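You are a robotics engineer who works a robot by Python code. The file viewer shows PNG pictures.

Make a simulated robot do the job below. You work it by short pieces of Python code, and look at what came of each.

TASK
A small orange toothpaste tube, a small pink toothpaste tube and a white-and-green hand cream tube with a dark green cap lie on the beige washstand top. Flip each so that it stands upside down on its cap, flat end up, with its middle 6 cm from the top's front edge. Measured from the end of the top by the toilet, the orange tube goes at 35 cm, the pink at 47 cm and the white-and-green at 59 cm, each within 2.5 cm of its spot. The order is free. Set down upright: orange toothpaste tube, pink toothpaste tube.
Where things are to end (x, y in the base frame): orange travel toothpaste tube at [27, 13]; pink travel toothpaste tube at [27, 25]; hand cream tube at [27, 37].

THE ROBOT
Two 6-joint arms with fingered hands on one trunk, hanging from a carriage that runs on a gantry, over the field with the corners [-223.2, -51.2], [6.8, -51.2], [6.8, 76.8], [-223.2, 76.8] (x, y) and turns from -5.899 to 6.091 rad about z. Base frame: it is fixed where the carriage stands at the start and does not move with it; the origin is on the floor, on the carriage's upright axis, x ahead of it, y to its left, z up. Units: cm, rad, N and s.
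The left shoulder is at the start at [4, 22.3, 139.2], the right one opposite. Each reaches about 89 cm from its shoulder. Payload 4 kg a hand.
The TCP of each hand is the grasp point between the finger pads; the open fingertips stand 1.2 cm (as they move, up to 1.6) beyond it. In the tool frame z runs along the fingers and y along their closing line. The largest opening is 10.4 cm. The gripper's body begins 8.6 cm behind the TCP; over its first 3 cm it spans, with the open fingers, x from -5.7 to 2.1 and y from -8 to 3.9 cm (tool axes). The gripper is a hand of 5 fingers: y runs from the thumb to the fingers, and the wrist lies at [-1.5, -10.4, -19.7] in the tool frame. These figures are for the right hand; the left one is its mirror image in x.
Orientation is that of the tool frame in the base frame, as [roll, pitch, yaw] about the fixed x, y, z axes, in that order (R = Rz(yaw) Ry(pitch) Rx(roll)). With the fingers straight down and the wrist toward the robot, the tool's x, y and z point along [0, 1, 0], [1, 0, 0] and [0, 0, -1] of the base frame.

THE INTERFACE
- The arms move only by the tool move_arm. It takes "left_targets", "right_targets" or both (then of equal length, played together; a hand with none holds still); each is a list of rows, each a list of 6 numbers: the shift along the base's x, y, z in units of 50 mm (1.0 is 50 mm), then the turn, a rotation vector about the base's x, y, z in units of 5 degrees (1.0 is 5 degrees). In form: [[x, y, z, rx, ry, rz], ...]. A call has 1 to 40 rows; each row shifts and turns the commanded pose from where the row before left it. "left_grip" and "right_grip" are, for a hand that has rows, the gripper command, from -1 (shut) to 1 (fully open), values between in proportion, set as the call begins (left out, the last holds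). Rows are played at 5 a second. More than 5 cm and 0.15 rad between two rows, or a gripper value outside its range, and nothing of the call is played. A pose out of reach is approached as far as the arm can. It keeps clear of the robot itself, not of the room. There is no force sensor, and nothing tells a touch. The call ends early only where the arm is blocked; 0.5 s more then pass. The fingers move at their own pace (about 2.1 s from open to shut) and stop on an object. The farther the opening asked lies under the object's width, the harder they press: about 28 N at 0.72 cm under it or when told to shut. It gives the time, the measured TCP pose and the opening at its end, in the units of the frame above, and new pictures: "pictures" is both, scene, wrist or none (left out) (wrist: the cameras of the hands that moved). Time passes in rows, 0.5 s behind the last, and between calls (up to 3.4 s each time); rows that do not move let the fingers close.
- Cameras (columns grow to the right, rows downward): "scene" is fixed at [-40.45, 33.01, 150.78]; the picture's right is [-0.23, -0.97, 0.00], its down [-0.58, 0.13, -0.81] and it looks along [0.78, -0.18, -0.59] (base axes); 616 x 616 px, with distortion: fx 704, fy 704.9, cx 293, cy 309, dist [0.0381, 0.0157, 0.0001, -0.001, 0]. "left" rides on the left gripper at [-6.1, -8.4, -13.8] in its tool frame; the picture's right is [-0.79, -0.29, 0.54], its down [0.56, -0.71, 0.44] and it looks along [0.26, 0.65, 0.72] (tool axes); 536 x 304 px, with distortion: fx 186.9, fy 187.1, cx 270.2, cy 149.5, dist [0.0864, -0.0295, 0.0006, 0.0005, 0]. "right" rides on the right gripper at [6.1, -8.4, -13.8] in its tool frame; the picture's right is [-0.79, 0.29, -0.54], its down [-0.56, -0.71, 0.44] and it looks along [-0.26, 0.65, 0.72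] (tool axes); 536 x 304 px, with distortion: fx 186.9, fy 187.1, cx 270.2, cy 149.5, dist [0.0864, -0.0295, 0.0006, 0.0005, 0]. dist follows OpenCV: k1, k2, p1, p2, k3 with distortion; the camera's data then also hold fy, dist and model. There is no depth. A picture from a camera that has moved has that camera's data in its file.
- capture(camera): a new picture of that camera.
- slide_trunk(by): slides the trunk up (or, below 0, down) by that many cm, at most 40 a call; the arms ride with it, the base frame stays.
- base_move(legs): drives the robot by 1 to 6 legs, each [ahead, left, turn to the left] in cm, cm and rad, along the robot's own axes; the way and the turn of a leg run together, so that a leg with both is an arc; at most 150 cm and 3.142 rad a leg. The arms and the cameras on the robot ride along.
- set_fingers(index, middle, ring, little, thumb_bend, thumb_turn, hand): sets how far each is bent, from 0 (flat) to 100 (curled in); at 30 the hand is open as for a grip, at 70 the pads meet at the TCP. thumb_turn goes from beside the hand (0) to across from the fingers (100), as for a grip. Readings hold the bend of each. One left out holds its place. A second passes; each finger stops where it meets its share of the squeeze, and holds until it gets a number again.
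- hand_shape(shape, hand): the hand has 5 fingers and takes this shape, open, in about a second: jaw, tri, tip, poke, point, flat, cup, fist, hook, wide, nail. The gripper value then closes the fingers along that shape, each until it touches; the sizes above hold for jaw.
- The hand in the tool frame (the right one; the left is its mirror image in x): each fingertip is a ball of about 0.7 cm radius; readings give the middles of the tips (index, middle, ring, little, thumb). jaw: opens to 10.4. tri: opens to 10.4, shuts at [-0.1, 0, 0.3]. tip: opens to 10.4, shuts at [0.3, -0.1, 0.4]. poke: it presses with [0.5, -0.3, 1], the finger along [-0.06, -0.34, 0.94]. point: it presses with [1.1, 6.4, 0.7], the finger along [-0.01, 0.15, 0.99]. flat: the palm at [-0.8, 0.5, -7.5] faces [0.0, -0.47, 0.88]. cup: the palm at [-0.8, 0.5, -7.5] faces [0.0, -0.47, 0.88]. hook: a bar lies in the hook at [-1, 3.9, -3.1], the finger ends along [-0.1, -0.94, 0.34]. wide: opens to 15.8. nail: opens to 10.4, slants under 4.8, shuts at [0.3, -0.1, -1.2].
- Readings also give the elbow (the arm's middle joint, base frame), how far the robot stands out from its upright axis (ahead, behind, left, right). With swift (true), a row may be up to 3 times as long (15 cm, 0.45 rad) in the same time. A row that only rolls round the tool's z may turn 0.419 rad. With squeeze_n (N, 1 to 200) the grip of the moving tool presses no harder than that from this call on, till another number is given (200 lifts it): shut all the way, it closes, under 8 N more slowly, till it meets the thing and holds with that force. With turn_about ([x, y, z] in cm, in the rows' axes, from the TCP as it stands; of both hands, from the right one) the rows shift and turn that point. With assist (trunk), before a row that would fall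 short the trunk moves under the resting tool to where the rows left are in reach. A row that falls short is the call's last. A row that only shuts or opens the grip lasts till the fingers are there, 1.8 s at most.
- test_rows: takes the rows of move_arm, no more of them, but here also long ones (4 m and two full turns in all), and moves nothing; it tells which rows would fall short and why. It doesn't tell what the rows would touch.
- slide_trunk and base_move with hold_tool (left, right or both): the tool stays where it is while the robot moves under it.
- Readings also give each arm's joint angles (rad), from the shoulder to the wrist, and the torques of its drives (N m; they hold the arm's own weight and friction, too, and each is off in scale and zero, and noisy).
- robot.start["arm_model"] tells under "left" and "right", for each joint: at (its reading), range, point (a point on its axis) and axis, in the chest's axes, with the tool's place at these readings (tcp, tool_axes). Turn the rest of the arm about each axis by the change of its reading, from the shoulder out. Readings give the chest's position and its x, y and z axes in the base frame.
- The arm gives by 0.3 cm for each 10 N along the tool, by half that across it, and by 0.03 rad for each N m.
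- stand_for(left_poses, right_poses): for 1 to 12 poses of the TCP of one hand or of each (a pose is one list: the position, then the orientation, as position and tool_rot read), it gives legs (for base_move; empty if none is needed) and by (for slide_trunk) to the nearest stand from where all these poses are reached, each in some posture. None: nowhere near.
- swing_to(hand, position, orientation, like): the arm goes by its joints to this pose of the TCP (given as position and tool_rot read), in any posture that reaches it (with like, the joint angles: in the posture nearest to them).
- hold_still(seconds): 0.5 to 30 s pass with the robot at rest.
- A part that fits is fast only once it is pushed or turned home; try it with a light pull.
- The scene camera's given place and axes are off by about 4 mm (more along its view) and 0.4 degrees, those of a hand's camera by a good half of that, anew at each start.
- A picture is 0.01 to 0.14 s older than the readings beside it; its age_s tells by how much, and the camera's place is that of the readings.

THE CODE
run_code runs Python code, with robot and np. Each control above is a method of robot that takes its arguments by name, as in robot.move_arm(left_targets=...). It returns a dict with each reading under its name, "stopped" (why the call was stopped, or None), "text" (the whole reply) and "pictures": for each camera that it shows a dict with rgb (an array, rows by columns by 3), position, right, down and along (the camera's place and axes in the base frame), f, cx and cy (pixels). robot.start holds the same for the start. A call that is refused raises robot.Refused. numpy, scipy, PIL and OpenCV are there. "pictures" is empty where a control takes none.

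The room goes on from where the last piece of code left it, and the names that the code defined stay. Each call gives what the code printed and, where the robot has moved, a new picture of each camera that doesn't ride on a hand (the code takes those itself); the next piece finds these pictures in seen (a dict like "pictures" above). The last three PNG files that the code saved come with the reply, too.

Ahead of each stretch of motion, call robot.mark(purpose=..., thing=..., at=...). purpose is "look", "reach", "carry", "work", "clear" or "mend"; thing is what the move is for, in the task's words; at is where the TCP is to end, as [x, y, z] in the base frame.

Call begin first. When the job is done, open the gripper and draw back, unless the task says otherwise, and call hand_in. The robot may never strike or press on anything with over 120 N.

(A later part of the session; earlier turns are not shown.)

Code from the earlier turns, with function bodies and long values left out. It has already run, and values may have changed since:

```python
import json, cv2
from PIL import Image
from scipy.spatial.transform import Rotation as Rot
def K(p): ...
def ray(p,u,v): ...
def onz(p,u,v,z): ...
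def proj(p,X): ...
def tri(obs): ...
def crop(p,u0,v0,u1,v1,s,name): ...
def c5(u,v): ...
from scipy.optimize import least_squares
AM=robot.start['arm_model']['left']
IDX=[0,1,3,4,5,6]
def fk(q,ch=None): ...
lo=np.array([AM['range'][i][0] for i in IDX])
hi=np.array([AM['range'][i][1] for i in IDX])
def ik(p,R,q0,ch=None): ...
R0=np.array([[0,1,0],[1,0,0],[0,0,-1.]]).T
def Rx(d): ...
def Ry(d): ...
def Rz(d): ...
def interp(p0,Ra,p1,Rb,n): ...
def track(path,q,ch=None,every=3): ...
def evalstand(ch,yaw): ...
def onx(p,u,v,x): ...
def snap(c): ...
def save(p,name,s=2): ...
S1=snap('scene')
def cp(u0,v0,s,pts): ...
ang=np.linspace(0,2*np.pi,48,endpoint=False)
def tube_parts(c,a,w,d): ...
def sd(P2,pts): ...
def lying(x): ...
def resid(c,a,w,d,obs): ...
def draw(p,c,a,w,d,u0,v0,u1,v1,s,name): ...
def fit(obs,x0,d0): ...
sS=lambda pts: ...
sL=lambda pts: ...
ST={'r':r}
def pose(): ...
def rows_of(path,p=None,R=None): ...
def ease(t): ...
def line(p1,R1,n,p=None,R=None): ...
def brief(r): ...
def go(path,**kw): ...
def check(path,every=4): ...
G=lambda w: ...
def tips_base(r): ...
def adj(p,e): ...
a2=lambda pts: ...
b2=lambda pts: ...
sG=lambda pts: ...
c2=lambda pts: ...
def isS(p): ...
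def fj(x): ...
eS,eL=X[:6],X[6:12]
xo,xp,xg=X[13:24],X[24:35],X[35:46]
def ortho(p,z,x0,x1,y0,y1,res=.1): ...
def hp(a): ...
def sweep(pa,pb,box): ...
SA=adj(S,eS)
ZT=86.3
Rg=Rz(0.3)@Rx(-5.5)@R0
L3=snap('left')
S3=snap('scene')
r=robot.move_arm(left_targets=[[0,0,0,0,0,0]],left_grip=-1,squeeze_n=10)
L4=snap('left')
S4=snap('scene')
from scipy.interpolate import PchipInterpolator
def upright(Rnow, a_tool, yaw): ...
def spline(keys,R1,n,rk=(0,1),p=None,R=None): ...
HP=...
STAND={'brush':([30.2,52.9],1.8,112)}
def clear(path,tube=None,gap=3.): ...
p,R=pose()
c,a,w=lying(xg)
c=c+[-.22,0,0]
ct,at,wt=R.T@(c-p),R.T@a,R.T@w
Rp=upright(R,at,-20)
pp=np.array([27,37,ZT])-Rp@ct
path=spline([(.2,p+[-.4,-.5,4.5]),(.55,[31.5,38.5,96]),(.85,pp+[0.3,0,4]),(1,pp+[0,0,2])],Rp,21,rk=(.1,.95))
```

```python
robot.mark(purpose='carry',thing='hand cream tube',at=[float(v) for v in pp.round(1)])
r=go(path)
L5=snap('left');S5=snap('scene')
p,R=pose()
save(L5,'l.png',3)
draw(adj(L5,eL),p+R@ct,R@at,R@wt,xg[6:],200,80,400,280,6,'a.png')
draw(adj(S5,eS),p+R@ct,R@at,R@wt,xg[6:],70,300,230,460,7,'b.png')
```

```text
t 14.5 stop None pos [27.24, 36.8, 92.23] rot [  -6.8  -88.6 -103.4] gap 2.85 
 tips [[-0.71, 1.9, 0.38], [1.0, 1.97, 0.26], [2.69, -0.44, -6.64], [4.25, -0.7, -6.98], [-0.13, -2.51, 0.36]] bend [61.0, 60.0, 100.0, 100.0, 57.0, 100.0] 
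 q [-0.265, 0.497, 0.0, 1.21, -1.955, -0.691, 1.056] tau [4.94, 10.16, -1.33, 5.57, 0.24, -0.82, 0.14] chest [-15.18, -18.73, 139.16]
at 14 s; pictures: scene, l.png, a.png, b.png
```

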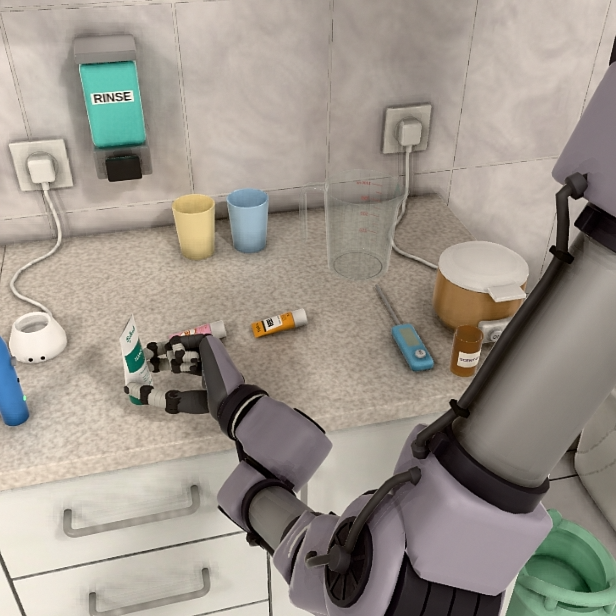

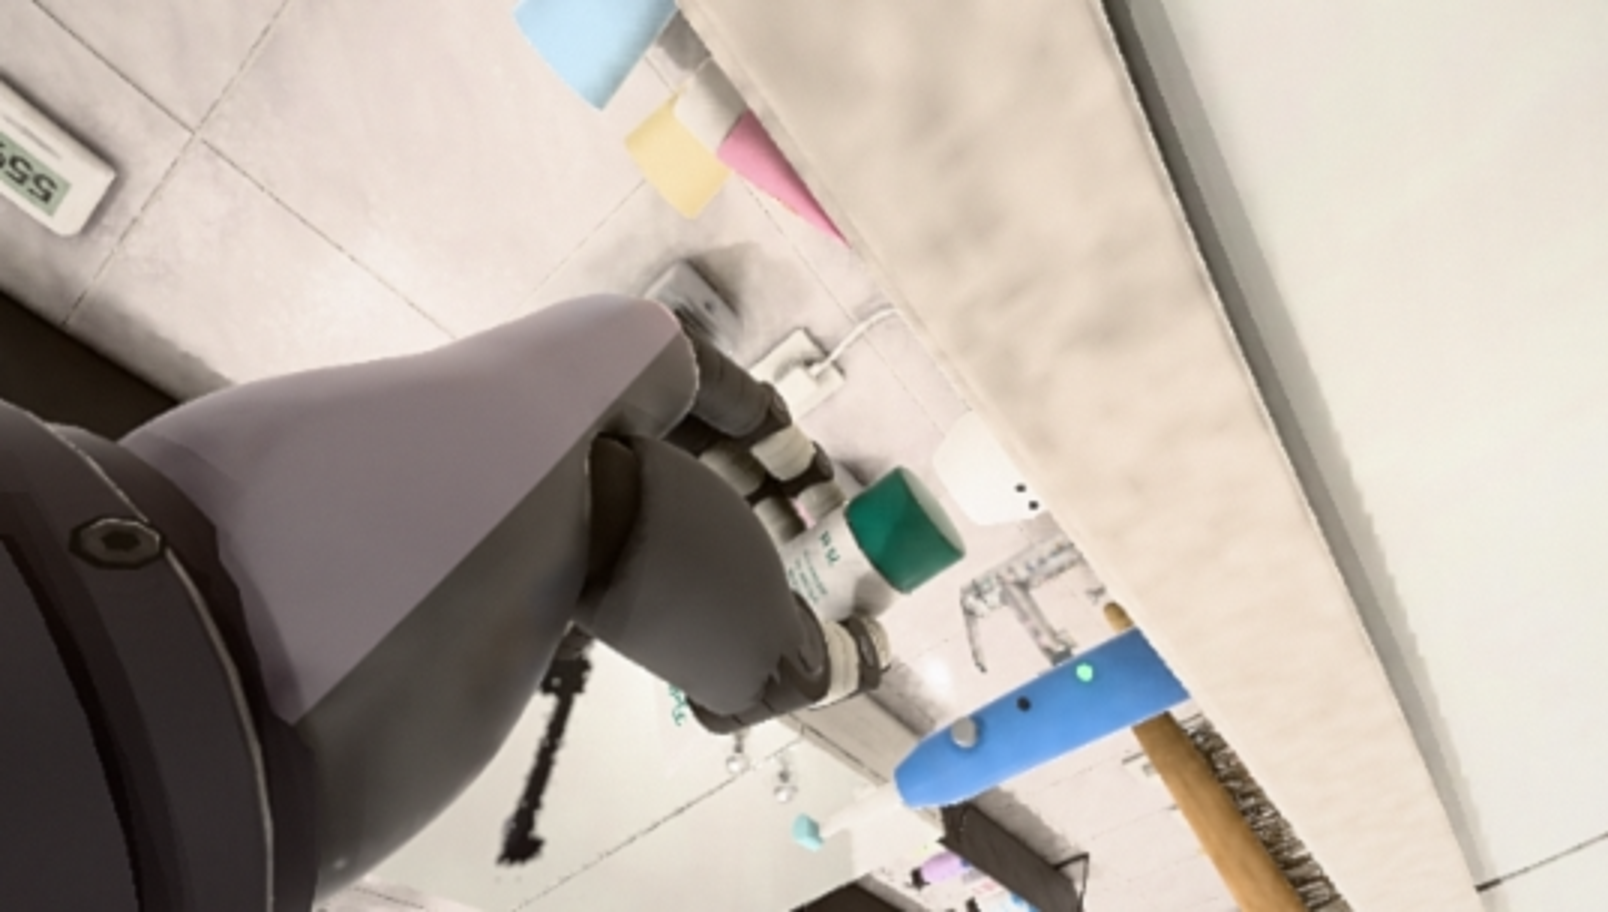

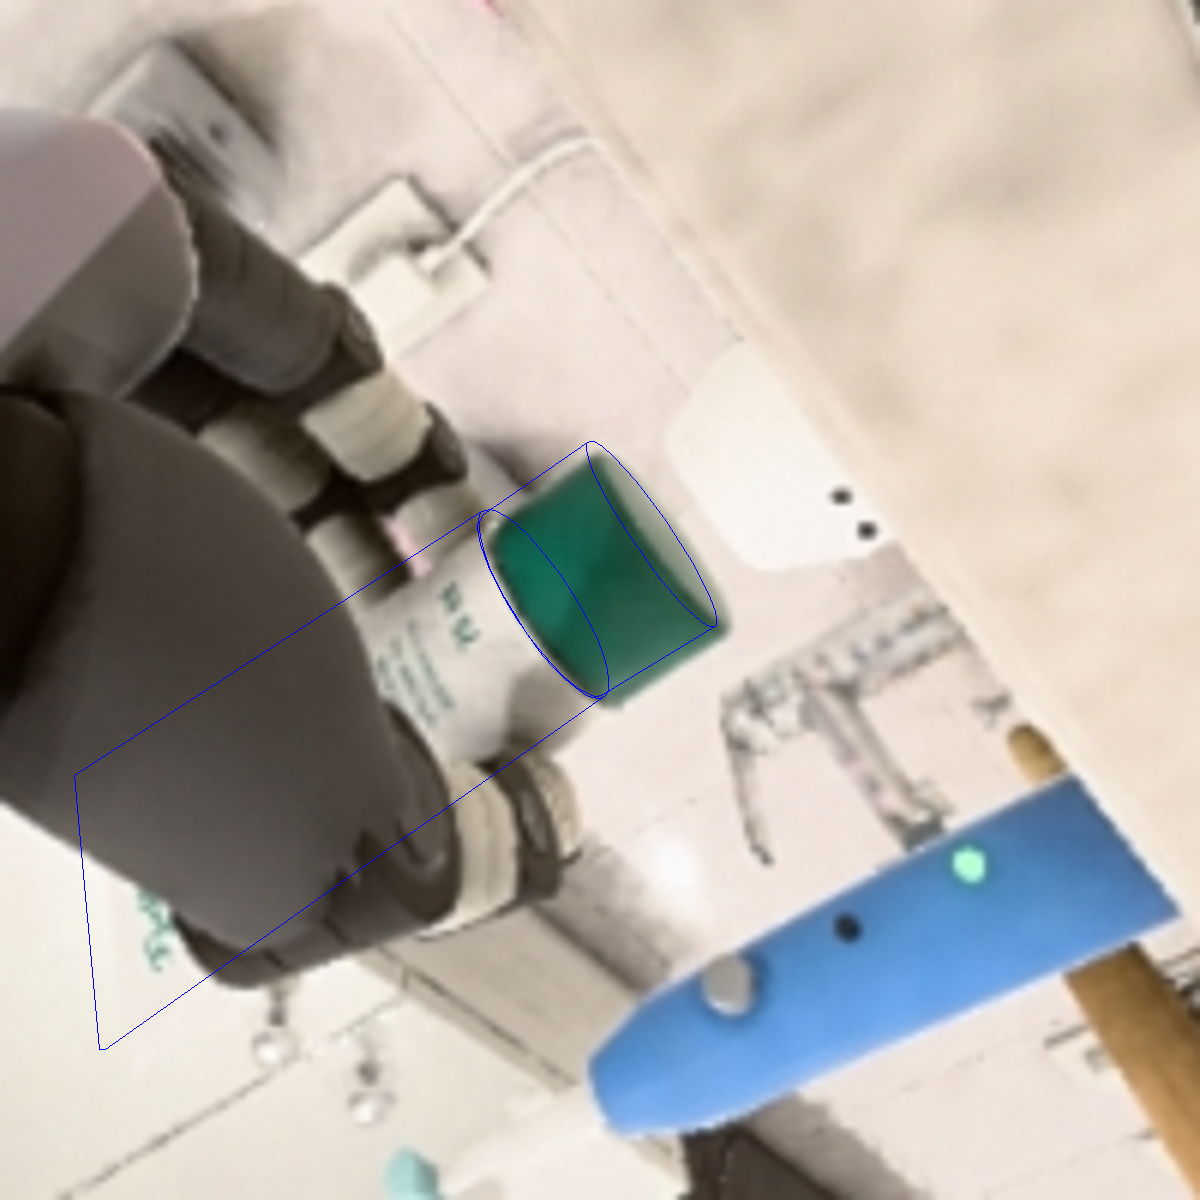

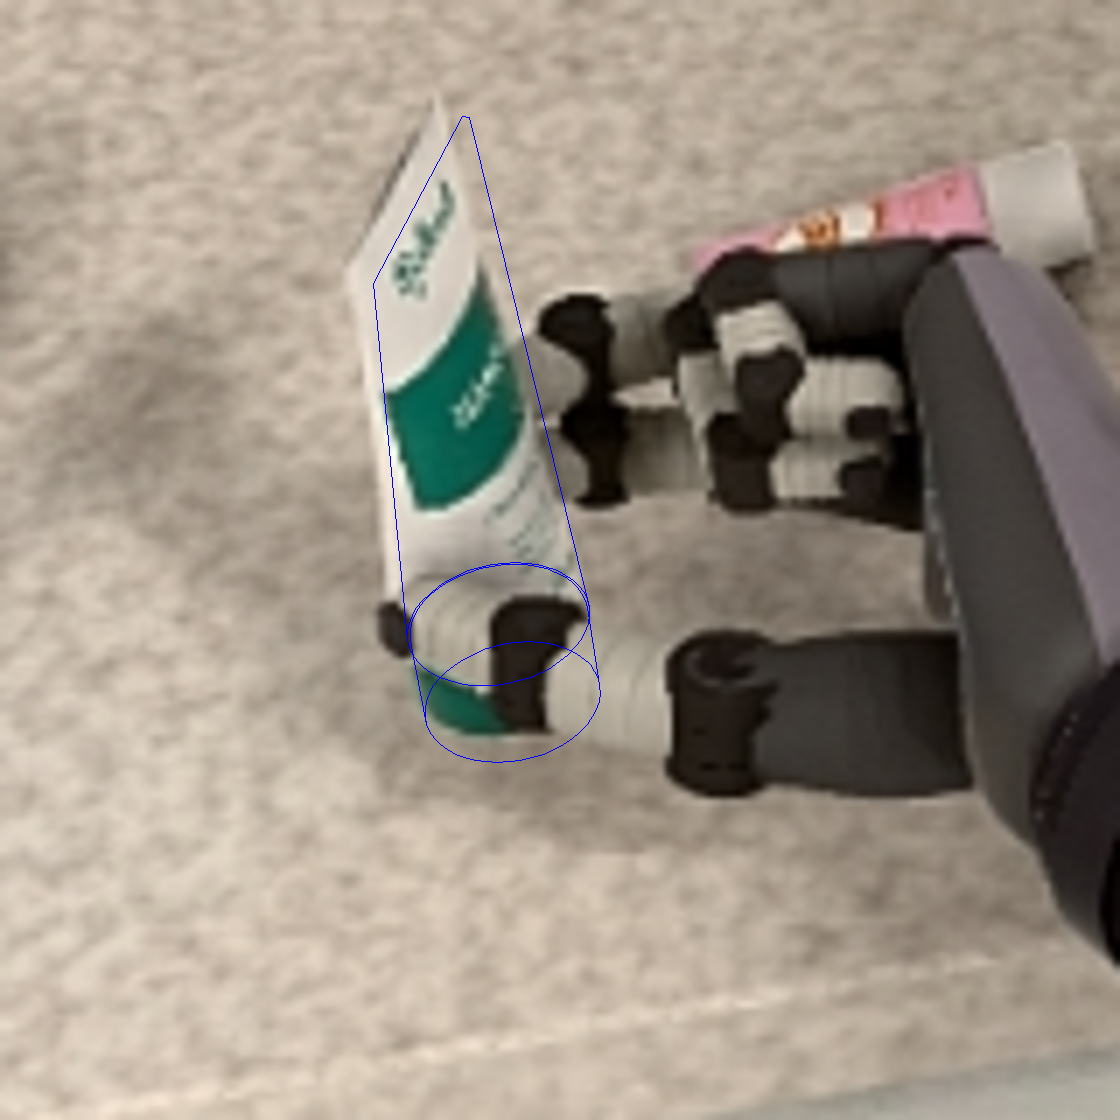

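```python
w6=lambda pts:cp(200,80,6,pts); s7=lambda pts:cp(70,300,7,pts)
def fit_held(obs,c,a,w,d,eS_=None,eL_=None):
    ob=[(adj(p,eS if isS(p) else eL),k,pp_) for p,k,pp_ in obs]
    def un(x):
        Rr=Rot.from_rotvec(np.radians(x[3:])).as_matrix();return c+x[:3],Rr@a,Rr@w
    def f(x): return np.r_[resid(*un(x),d,ob),x[:3]*.1,x[3:]*.01]
    s=least_squares(f,np.zeros(6),jac=lambda x:np.array([(f(x+e)-f(x-e))/(2*e.sum()) for e in np.diag([.02]*3+[.2]*3)]).T)
    c1,a1,w1=un(s.x);print('c',c1.round(2),'lean deg',np.degrees(a1[:2]).round(1),'x',s.x.round(2),'rms',np.sqrt(np.mean(s.fun**2)).round(2));return c1,a1,w1
obs=[(S5,'t+',s7([(438,97)])),(S5,'t-',s7([(347,272)])),(S5,'body',s7([(368,430),(388,590),(487,272),(507,340)])),(S5,'cap',s7([(425,700),(460,729),(495,735)])),
(L5,'cap',w6([(520,500),(585,455),(640,475),(690,535),(725,600),(715,645),(640,695)])),(L5,'end',w6([(625,505),(665,570)])),(L5,'sh',w6([(495,560),(530,625),(580,685)])),(L5,'body',w6([(440,560),(580,730)]))]
c1,a1,w1=fit_held(obs,p+R@ct,R@at,R@wt,xg[6:])
draw(adj(L5,eL),c1,a1,w1,xg[6:],200,80,400,280,6,'a.png')
draw(adj(S5,eS),c1,a1,w1,xg[6:],70,300,230,460,7,'b.png')
print((proj(adj(S5,eS),tips_base(ST['r']))-[70,300]+.5)*7)
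LA=adj(L5,eL);print(LA['position'])
for uv in [(720,66),(850,243),(1080,550),(1190,695),(1345,905)]: print(onx(LA,uv[0]/3,uv[1]/3,21).round(2))
for uv in [(1105,0),(1290,480),(1480,905)]: print('lower',onx(LA,uv[0]/3,uv[1]/3,21).round(2))
```

```text
c [27.16 37.35 88.38] lean deg [1.4 0.4] x [ 0.23  0.36 -0.01 -0.29  1.09 -0.32] rms 1.29
[[510.08555702 484.366933  ]
 [507.86237817 409.48209743]
 [853.38595668 465.20757445]
 [863.81905995 406.96506627]
 [431.0600403  629.62468345]]
[14.41374751 26.84773842 85.64670832]
[21.   26.44 85.75]
[21.   28.49 85.73]
[21.   34.62 85.72]
[21.   39.51 85.74]
[21.   52.26 85.86]
lower [21.   28.33 82.66]
lower [21.   35.44 82.78]
lower [21.   56.23 82.7 ]
at 14 s; pictures: a.png, b.png
```

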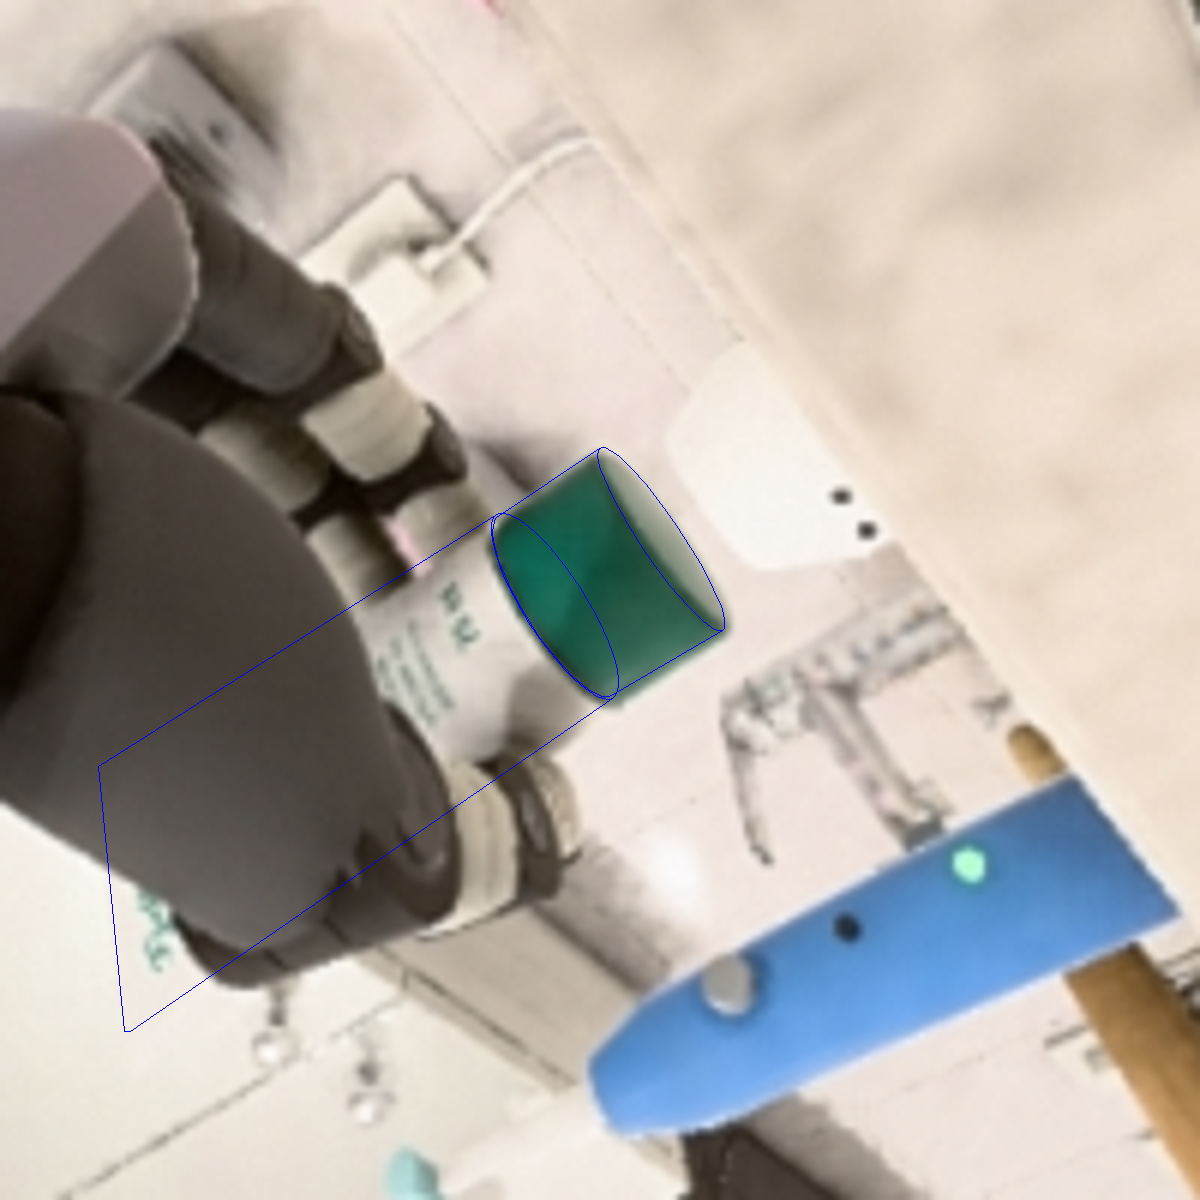

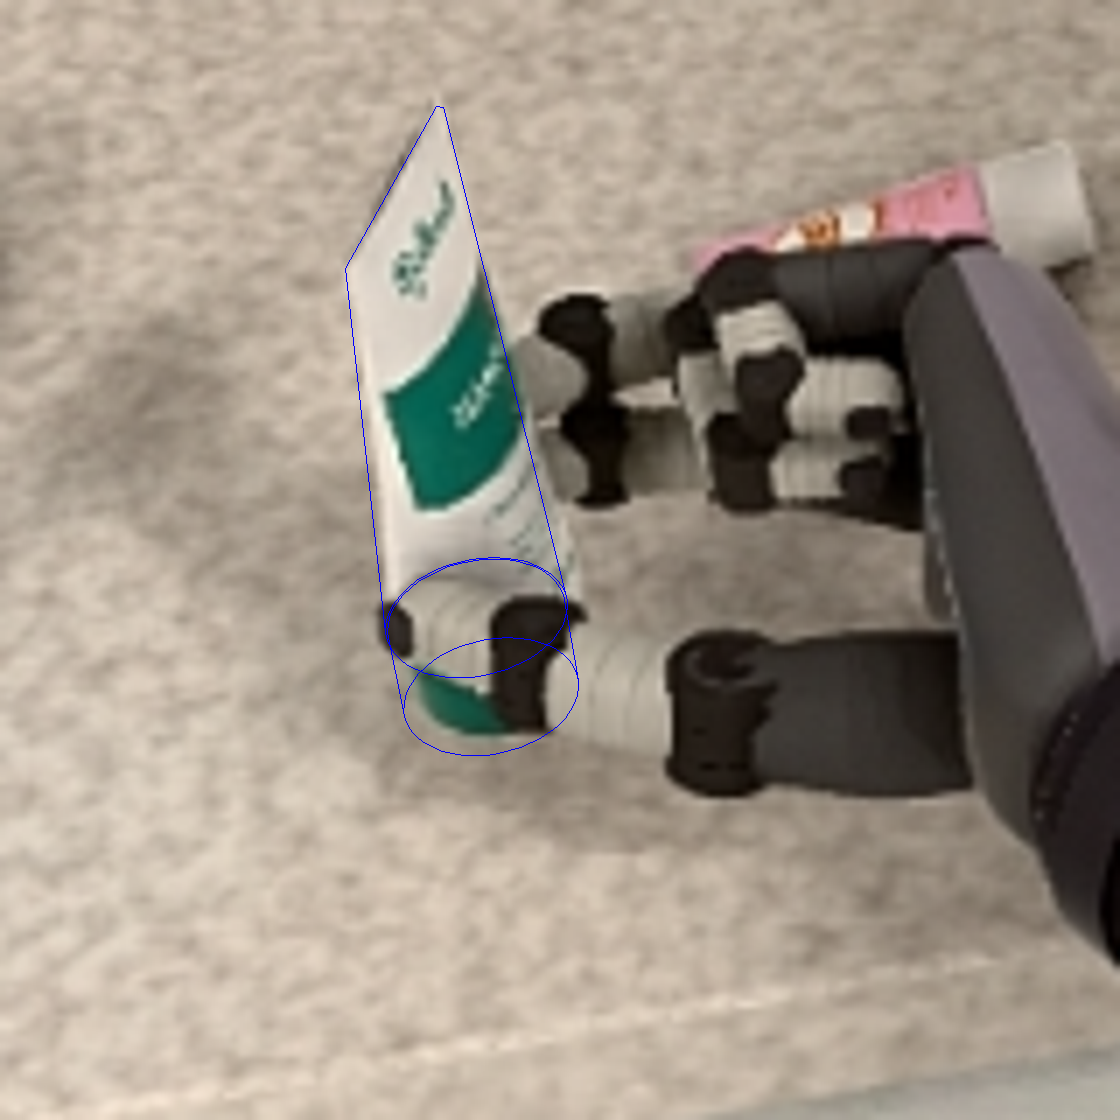

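```python
def fit_held2(obs,c,a,w,d):
    def un(x):
        Rr=Rot.from_rotvec(np.radians(x[3:6])).as_matrix();return c+x[:3],Rr@a,Rr@w
    def f(x):
        ob=[(adj(p,eS+np.r_[x[6:8],0,0,0,0] if isS(p) else eL),k,pp_) for p,k,pp_ in obs]
        return np.r_[resid(*un(x),d,ob),x[:3]*1.,x[3:6]*.02,x[6:]*.5]
    s=least_squares(f,np.zeros(8),jac=lambda x:np.array([(f(x+e)-f(x-e))/(2*e.sum()) for e in np.diag([.02]*3+[.2]*3+[.02]*2)]).T)
    c1,a1,w1=un(s.x);print('c',c1.round(2),'lean deg',np.degrees(a1[:2]).round(1),'x',s.x.round(2),'rms',np.sqrt(np.mean(s.fun**2)).round(2));return c1,a1,w1
c1,a1,w1=fit_held2(obs,p+R@ct,R@at,R@wt,xg[6:])
ct1,at1=R.T@(c1-p),R.T@a1
v=np.cross(a1,[0,0,1]);Rp=Rot.from_rotvec(v).as_matrix()@R
pp=np.array([27,37,85.75])-Rp@ct1
print(pp,pp-p,np.degrees(v))
clear(line(pp,Rp,6),(ct1,at1,11.3,1.6))
```

```text
c [26.7  36.97 88.22] lean deg [-1.2  1.9] x [-0.23 -0.01 -0.17 -1.73 -1.5   0.04  0.21  0.79] rms 0.38
[27.62421171 36.70087916 89.74131632] [ 0.38421171 -0.09912084 -2.48868368] [ 1.87831663  1.23149899 -0.        ]
{'top/h0': (3.1, 'h0', 4), 'brush': (12.6, 'tube', 0), 'top/h1': (4.3, 'h1', 5), 'top': (0.6, 'h4', 5), 'top/arm': (6.9, 'arm', 5), 'top/tip': (1.7, 'tip', 5), 'top/tube': (-0.6, 'tube', 5)} 
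margin 0.78 maxdq [0.01 0.01 0.03 0.03 0.01 0.02] maxrow cm 0.6 rad 0.009 qend [-0.2   0.46  1.09 -2.08 -0.71  1.12]
every row is in reach
at 14 s; pictures: scene
```

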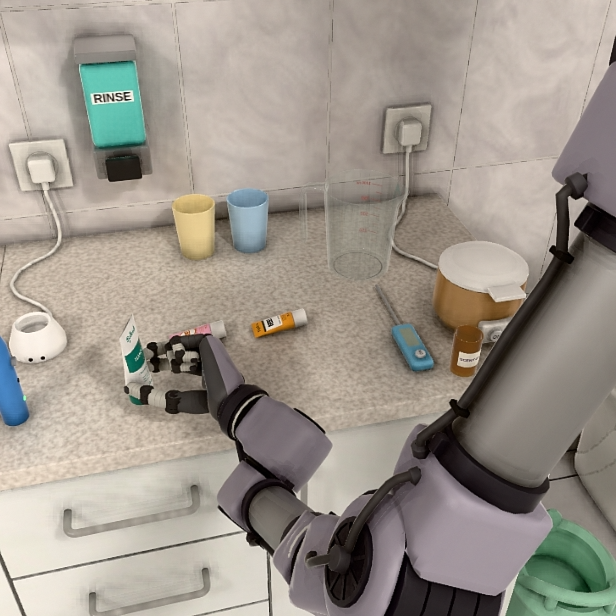

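```python
Rp=Rot.from_rotvec(v*.6).as_matrix()@R
pp=np.array([26.9,37,85.72])-Rp@ct1
robot.mark(purpose='carry',thing='hand cream tube',at=[float(x) for x in pp.round(1)])
r=go(line(pp,Rp,6))
L6=snap('left');S6=snap('scene');p,R=pose();print(pp)
draw(adj(L6,eL),p+R@ct1,R@at1,R@wt,xg[6:],200,80,400,280,6,'a.png')
crop(S6,70,300,230,460,7,'b.png');crop(L6,0,0,536,304,3,'l.png')
```

```text
t 16.1 stop None pos [27.52, 36.74, 89.76] rot [-19.  -87.3 -91.2] gap 2.85 
 tips [[-0.71, 1.9, 0.38], [1.0, 1.97, 0.26], [2.69, -0.44, -6.64], [4.25, -0.7, -6.98], [-0.13, -2.51, 0.36]] bend [61.0, 60.0, 100.0, 100.0, 57.0, 100.0] 
 q [-0.206, 0.464, 0.0, 1.082, -2.086, -0.719, 1.15] tau [5.2, 10.03, -0.89, 5.56, 0.34, -0.81, 0.12] chest [-15.18, -18.74, 139.16]
[27.48985791 36.75327654 89.72011434]
at 16 s; pictures: scene, a.png, b.png, l.png
```

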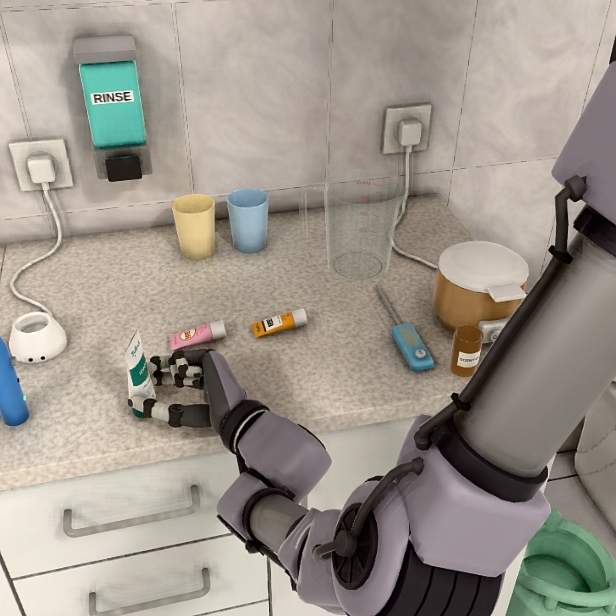

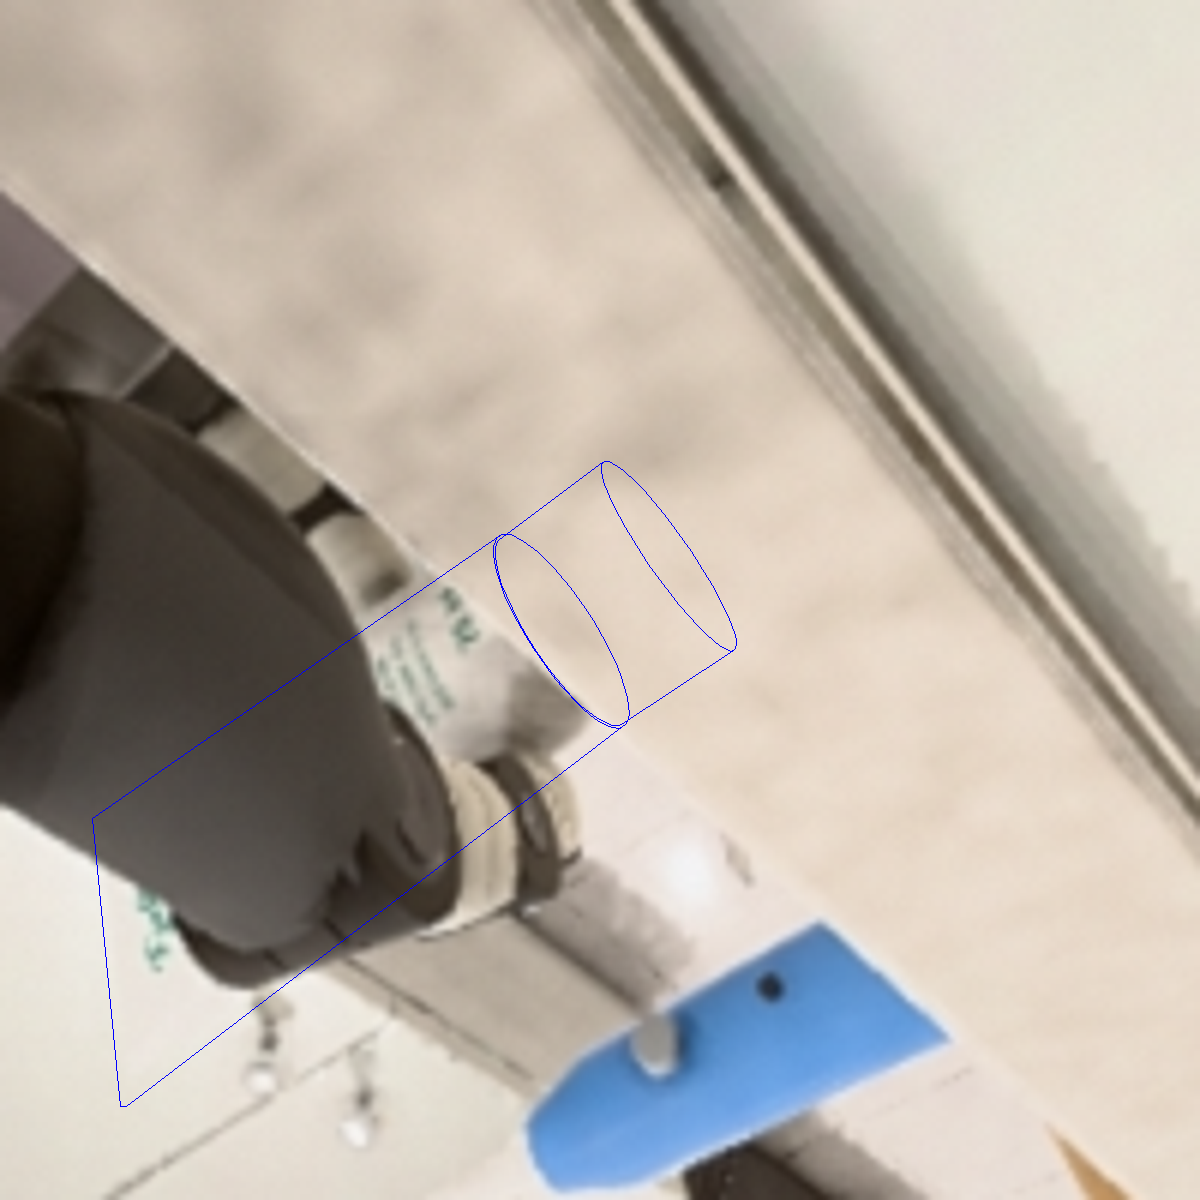

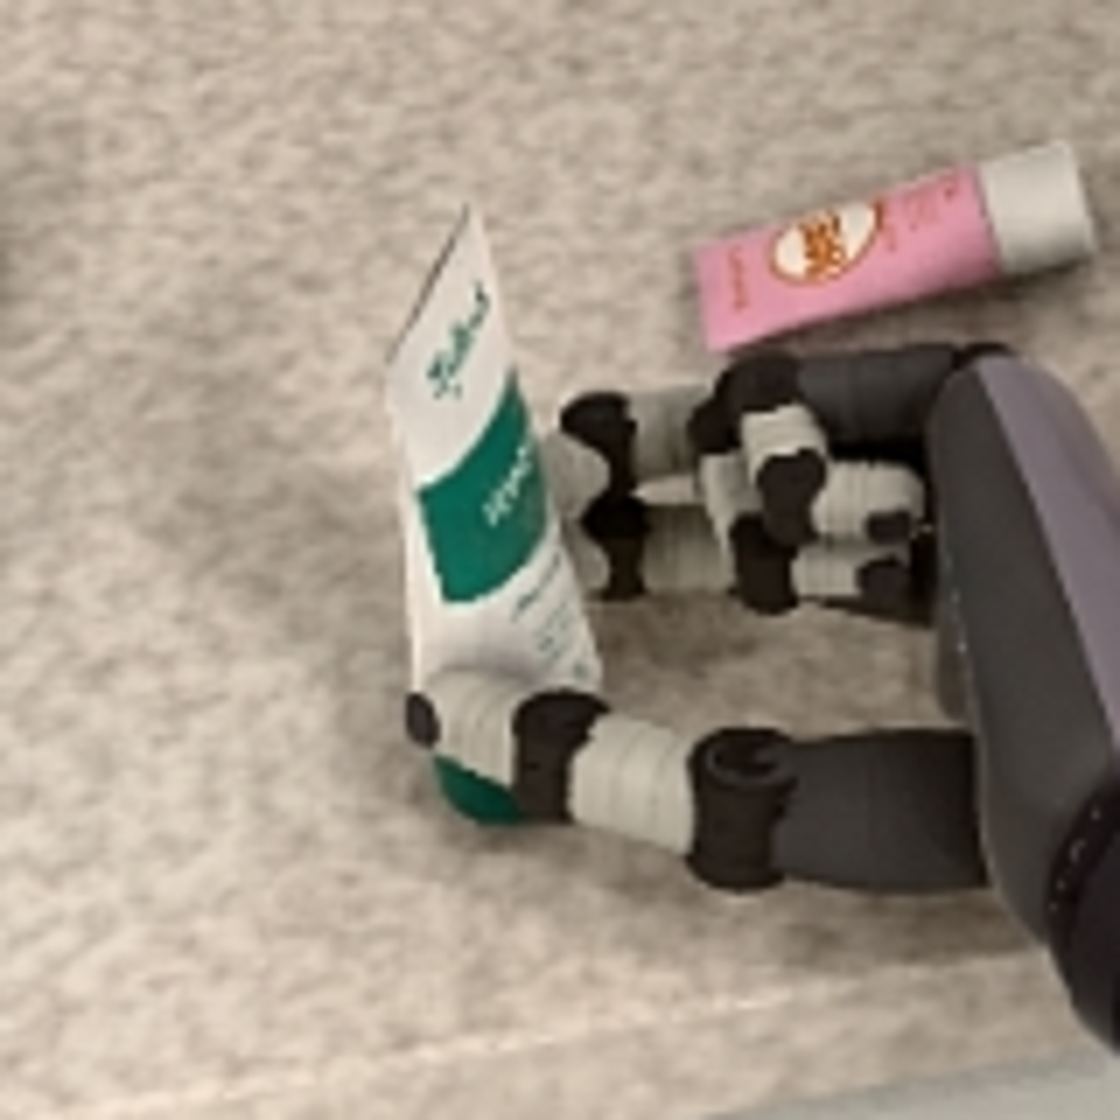

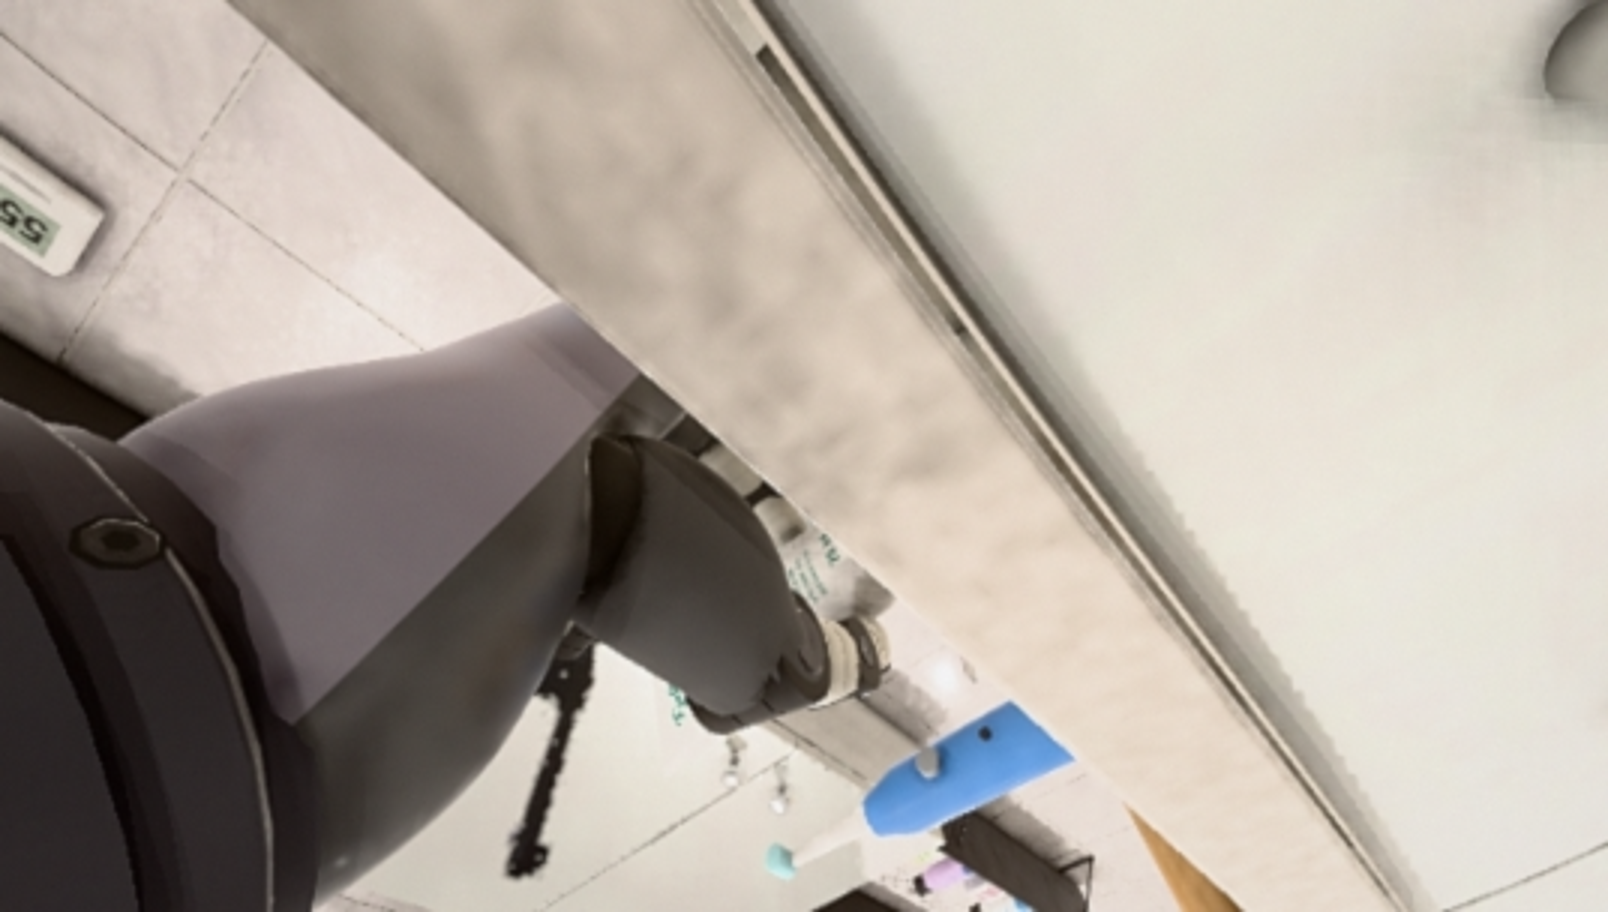

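```python
def snap(c):
    r=robot.capture(camera=c)
    if 'left_position' in r: ST['r']=r
    return r['pictures'][c]
L6=snap('left');brief(ST['r'])
def Bm(p): return np.array([p['right'],p['down'],p['along']]).T
def carry_cam(pa,pb,c,a):
    M=Bm(pb)@np.linalg.inv(Bm(pa));return pb['position']+M@(c-pa['position']),M@a
print(carry_cam(L5,L6,c1,a1), L5['position'],L6['position'])
LA=adj(L6,eL)
e6=[(230,0),(560,298),(780,495),(1010,700),(1265,912)]
e5=[(720,66),(850,243),(1080,550),(1190,695),(1345,905)]
for x in [20.8,21,21.2,21.4]:
    print(x,[onx(LA,u/3-.33,v/3-.33,x)[2].round(2) for u,v in e6],[onx(adj(L5,eL),u/3-.33,v/3-.33,x)[2].round(2) for u,v in e5])
print('scene cap front rim on top:',onz(SA,*s7([(497,824)])[0],ZT))
```

```text
t 16.1 stop None pos [27.52, 36.74, 89.76] rot [-19.  -87.3 -91.2] gap 2.85 
 tips [[-0.71, 1.9, 0.38], [1.0, 1.97, 0.26], [2.69, -0.44, -6.64], [4.25, -0.7, -6.98], [-0.13, -2.51, 0.36]] bend [61.0, 60.0, 100.0, 100.0, 57.0, 100.0] 
 q [-0.206, 0.464, 0.0, 1.082, -2.086, -0.719, 1.15] tau [5.2, 10.03, -0.89, 5.56, 0.34, -0.81, 0.12] chest [-15.18, -18.74, 139.16]
(array([27.10126062, 36.80403945, 85.63612139]), array([-0.01701578,  0.01116785,  0.9997755 ])) [14.65 27.19 85.74] [15.03 27.09 83.  ]
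20.8 [np.float64(85.54), np.float64(85.59), np.float64(85.61), np.float64(85.6), np.float64(85.23)] [np.float64(85.75), np.float64(85.73), np.float64(85.72), np.float64(85.75), np.float64(85.86)]
21 [np.float64(85.63), np.float64(85.68), np.float64(85.7), np.float64(85.69), np.float64(85.3)] [np.float64(85.75), np.float64(85.73), np.float64(85.72), np.float64(85.75), np.float64(85.87)]
21.2 [np.float64(85.72), np.float64(85.77), np.float64(85.79), np.float64(85.78), np.float64(85.38)] [np.float64(85.76), np.float64(85.73), np.float64(85.73), np.float64(85.75), np.float64(85.87)]
21.4 [np.float64(85.81), np.float64(85.86), np.float64(85.88), np.float64(85.87), np.float64(85.46)] [np.float64(85.76), np.float64(85.74), np.float64(85.73), np.float64(85.75), np.float64(85.88)]
scene cap front rim on top: [26.07268579 37.57652553 86.3       ]
at 16 s; pictures: none, as the robot has not moved
```

```python
def linkframe(q,p,R):
    # wrist centre, hand axis and the wrist-pitch axis, anchored on the tool reading
    pp_,RR,pts=fk(q);Rl=np.eye(3)
    for i in [0,1,3,4]:
        a=np.array(AM['axis'][i]);Rl=Rl@Rot.from_rotvec(a/np.linalg.norm(a)*(q[i]-AM['at'][i])).as_matrix()
    ax5=R@RR.T@Rl@np.array(AM['axis'][5]);h=R@np.array([0,.6018,.7987])
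    return p+R@np.array([1.5,-10.4,-19.7]),h,ax5,np.cross(h,ax5)
def boxpts(F,t0,t1,a0,a1,b0,b1): return np.array([F[0]+F[1]*t+F[2]*a+F[3]*b for t in(t0,t1) for a in(a0,a1) for b in(b0,b1)])
def eul(d): return Rot.from_euler('xyz',d,degrees=True).as_matrix()
views=[(S3,[0.471,0.681,0,0.812,1.042,-0.899,-0.599],[37.98,41.64,87.67],eul([179.9,5.6,90.3]),(-10,170,190,370)),
(S6,[-0.206,0.464,0,1.082,-2.086,-0.719,1.15],[27.52,36.74,90.2],eul([-19,-87.3,-91.2]),(170,360,370,560)),
(S1,[0.494,0.464,0,1.669,0.459,-1.506,0.044],[44.29,23.68,108.69],R0,(130,0,330,200))]
ims=[]
for im_,q,p_,R_,b in views:
    F=linkframe(q,np.array(p_),R_);im=np.array(Image.fromarray(im_['rgb']).crop(b).resize((600,600),Image.BICUBIC))
    B=boxpts(F,-4,5.5,-4,4,-4,4);uv=((proj(adj(im_,eS),B)-b[:2]+.5)*3).astype(int)
    for i in range(8):
        for j in(1,2,4):
            if i&j==0: cv2.line(im,tuple(uv[i].tolist()),tuple(uv[i+j].tolist()),(0,0,255),1)
    ring=F[0]+F[1]*8.5+4.2*(np.outer(np.cos(ang),F[2])+np.outer(np.sin(ang),F[3]))
    cv2.polylines(im,[((proj(adj(im_,eS),ring)-b[:2]+.5)*3).astype(np.int32)],True,(255,0,0),1);ims.append(im)
Image.fromarray(np.hstack(ims)).save('a.png')
for th in [5,9,13]:
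    Rg=Rx(-th)@R0;g=np.array([39.84,28.4,87.6]);q,e=ik(g,Rg,[0.47,0.68,0,0.81,1.04,-0.9,-0.6],np.array(ST['r']['chest position']));F=linkframe(q,g,Rg)
    for t in [np.array([27+2.1,37-.8,97.7]),np.array([27,37,97.7])]: print(th,[((t-F[0])@F[i]).round(1) for i in(1,2,3)])
```

```text
5 [np.float64(7.0), np.float64(-6.3), np.float64(4.7)]
5 [np.float64(5.6), np.float64(-7.3), np.float64(6.1)]
9 [np.float64(6.6), np.float64(-5.6), np.float64(4.4)]
9 [np.float64(5.2), np.float64(-6.7), np.float64(5.8)]
13 [np.float64(6.3), np.float64(-4.9), np.float64(4.1)]
13 [np.float64(4.9), np.float64(-6.0), np.float64(5.5)]
at 16 s; pictures: a.png
```

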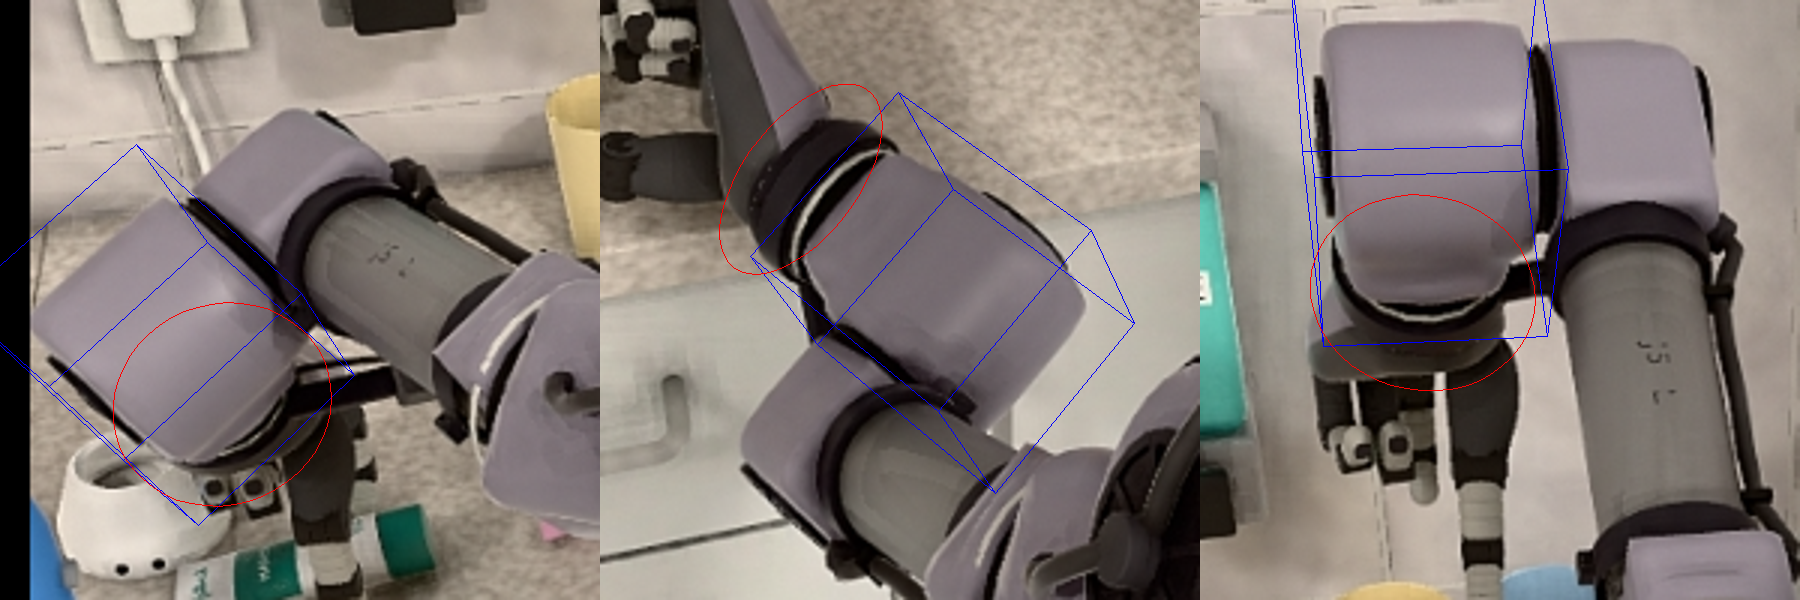

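```python
robot.mark(purpose='clear',thing='hand cream tube',at=ST['r']['left_position'])
r=robot.move_arm(left_targets=[[0,0,0,0,0,0]],left_grip=G(5.6));ST['r']=r;brief(r)
L7=snap('left');S7=snap('scene');crop(S7,70,300,230,460,7,'b.png');crop(L7,200,80,400,280,5,'a.png')
STAND['green']=([27,37],2.2,97.7)
HP[1]=([1.5,-10.4,-19.7],5.3);HP[2]=([1.5,-7.4,-15.7],4.4);HP[3]=([1.5,-4.5,-11.5],3.6)
p,R=pose();back=-R[:,2]*[1,1,0]
RgP=Rz(0.3)@Rx(-11)@R0
path=spline([(.25,p+back*4.5+[0,0,1.2]),(.5,[28.5,28.5,97]),(.78,[36,27.8,97.5]),(1,[39.84,28.4,93.5])],RgP,24,rk=(.2,.97))
clear(path+[(np.array([39.84,28.4,87.6]),RgP)],gap=5.6)
for k in [2,4,6,9,12,15,18]: print(k,path[k][0].round(1))
```

```text
t 17.7 stop None pos [27.52, 36.75, 89.77] rot [-21.  -87.3 -89.3] gap 5.71 
 tips [[-0.9, 3.54, 0.42], [0.98, 3.5, 0.35], [2.56, -0.74, -5.55], [4.28, -0.9, -6.26], [-0.06, -3.61, 0.33]] bend [48.0, 49.0, 95.0, 96.0, 47.0, 100.0] 
 q [-0.206, 0.466, 0.0, 1.082, -2.086, -0.719, 1.15] tau [5.55, 9.54, -0.96, 5.03, 0.32, -0.84, 0.18] chest [-15.18, -18.74, 139.16]
{'top/h0': (3.3, 'h0', 0), 'brush': (11.9, 'arm', 23), 'green': (0.1, 'tip', 0), 'top/h1': (5.8, 'h1', 0), 'top': (0.7, 'h4', 0), 'top/arm': (7.2, 'arm', 0), 'top/tip': (-0.0, 'tip', 24)} 
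margin 0.6 maxdq [0.06 0.07 0.19 0.3  0.11 0.25] maxrow cm 5.9 rad 0.124 qend [ 0.29  0.53  1.22  0.82 -0.96 -0.21]
every row is in reach
2 [26.7 35.2 90.1]
4 [26.1 33.3 90.6]
6 [26.1 31.8 91.6]
9 [27.3 29.4 95.5]
12 [29.3 28.3 97.1]
15 [32.9 27.9 97.4]
18 [36.3 27.8 97.5]
at 18 s; pictures: scene, b.png, a.png
```

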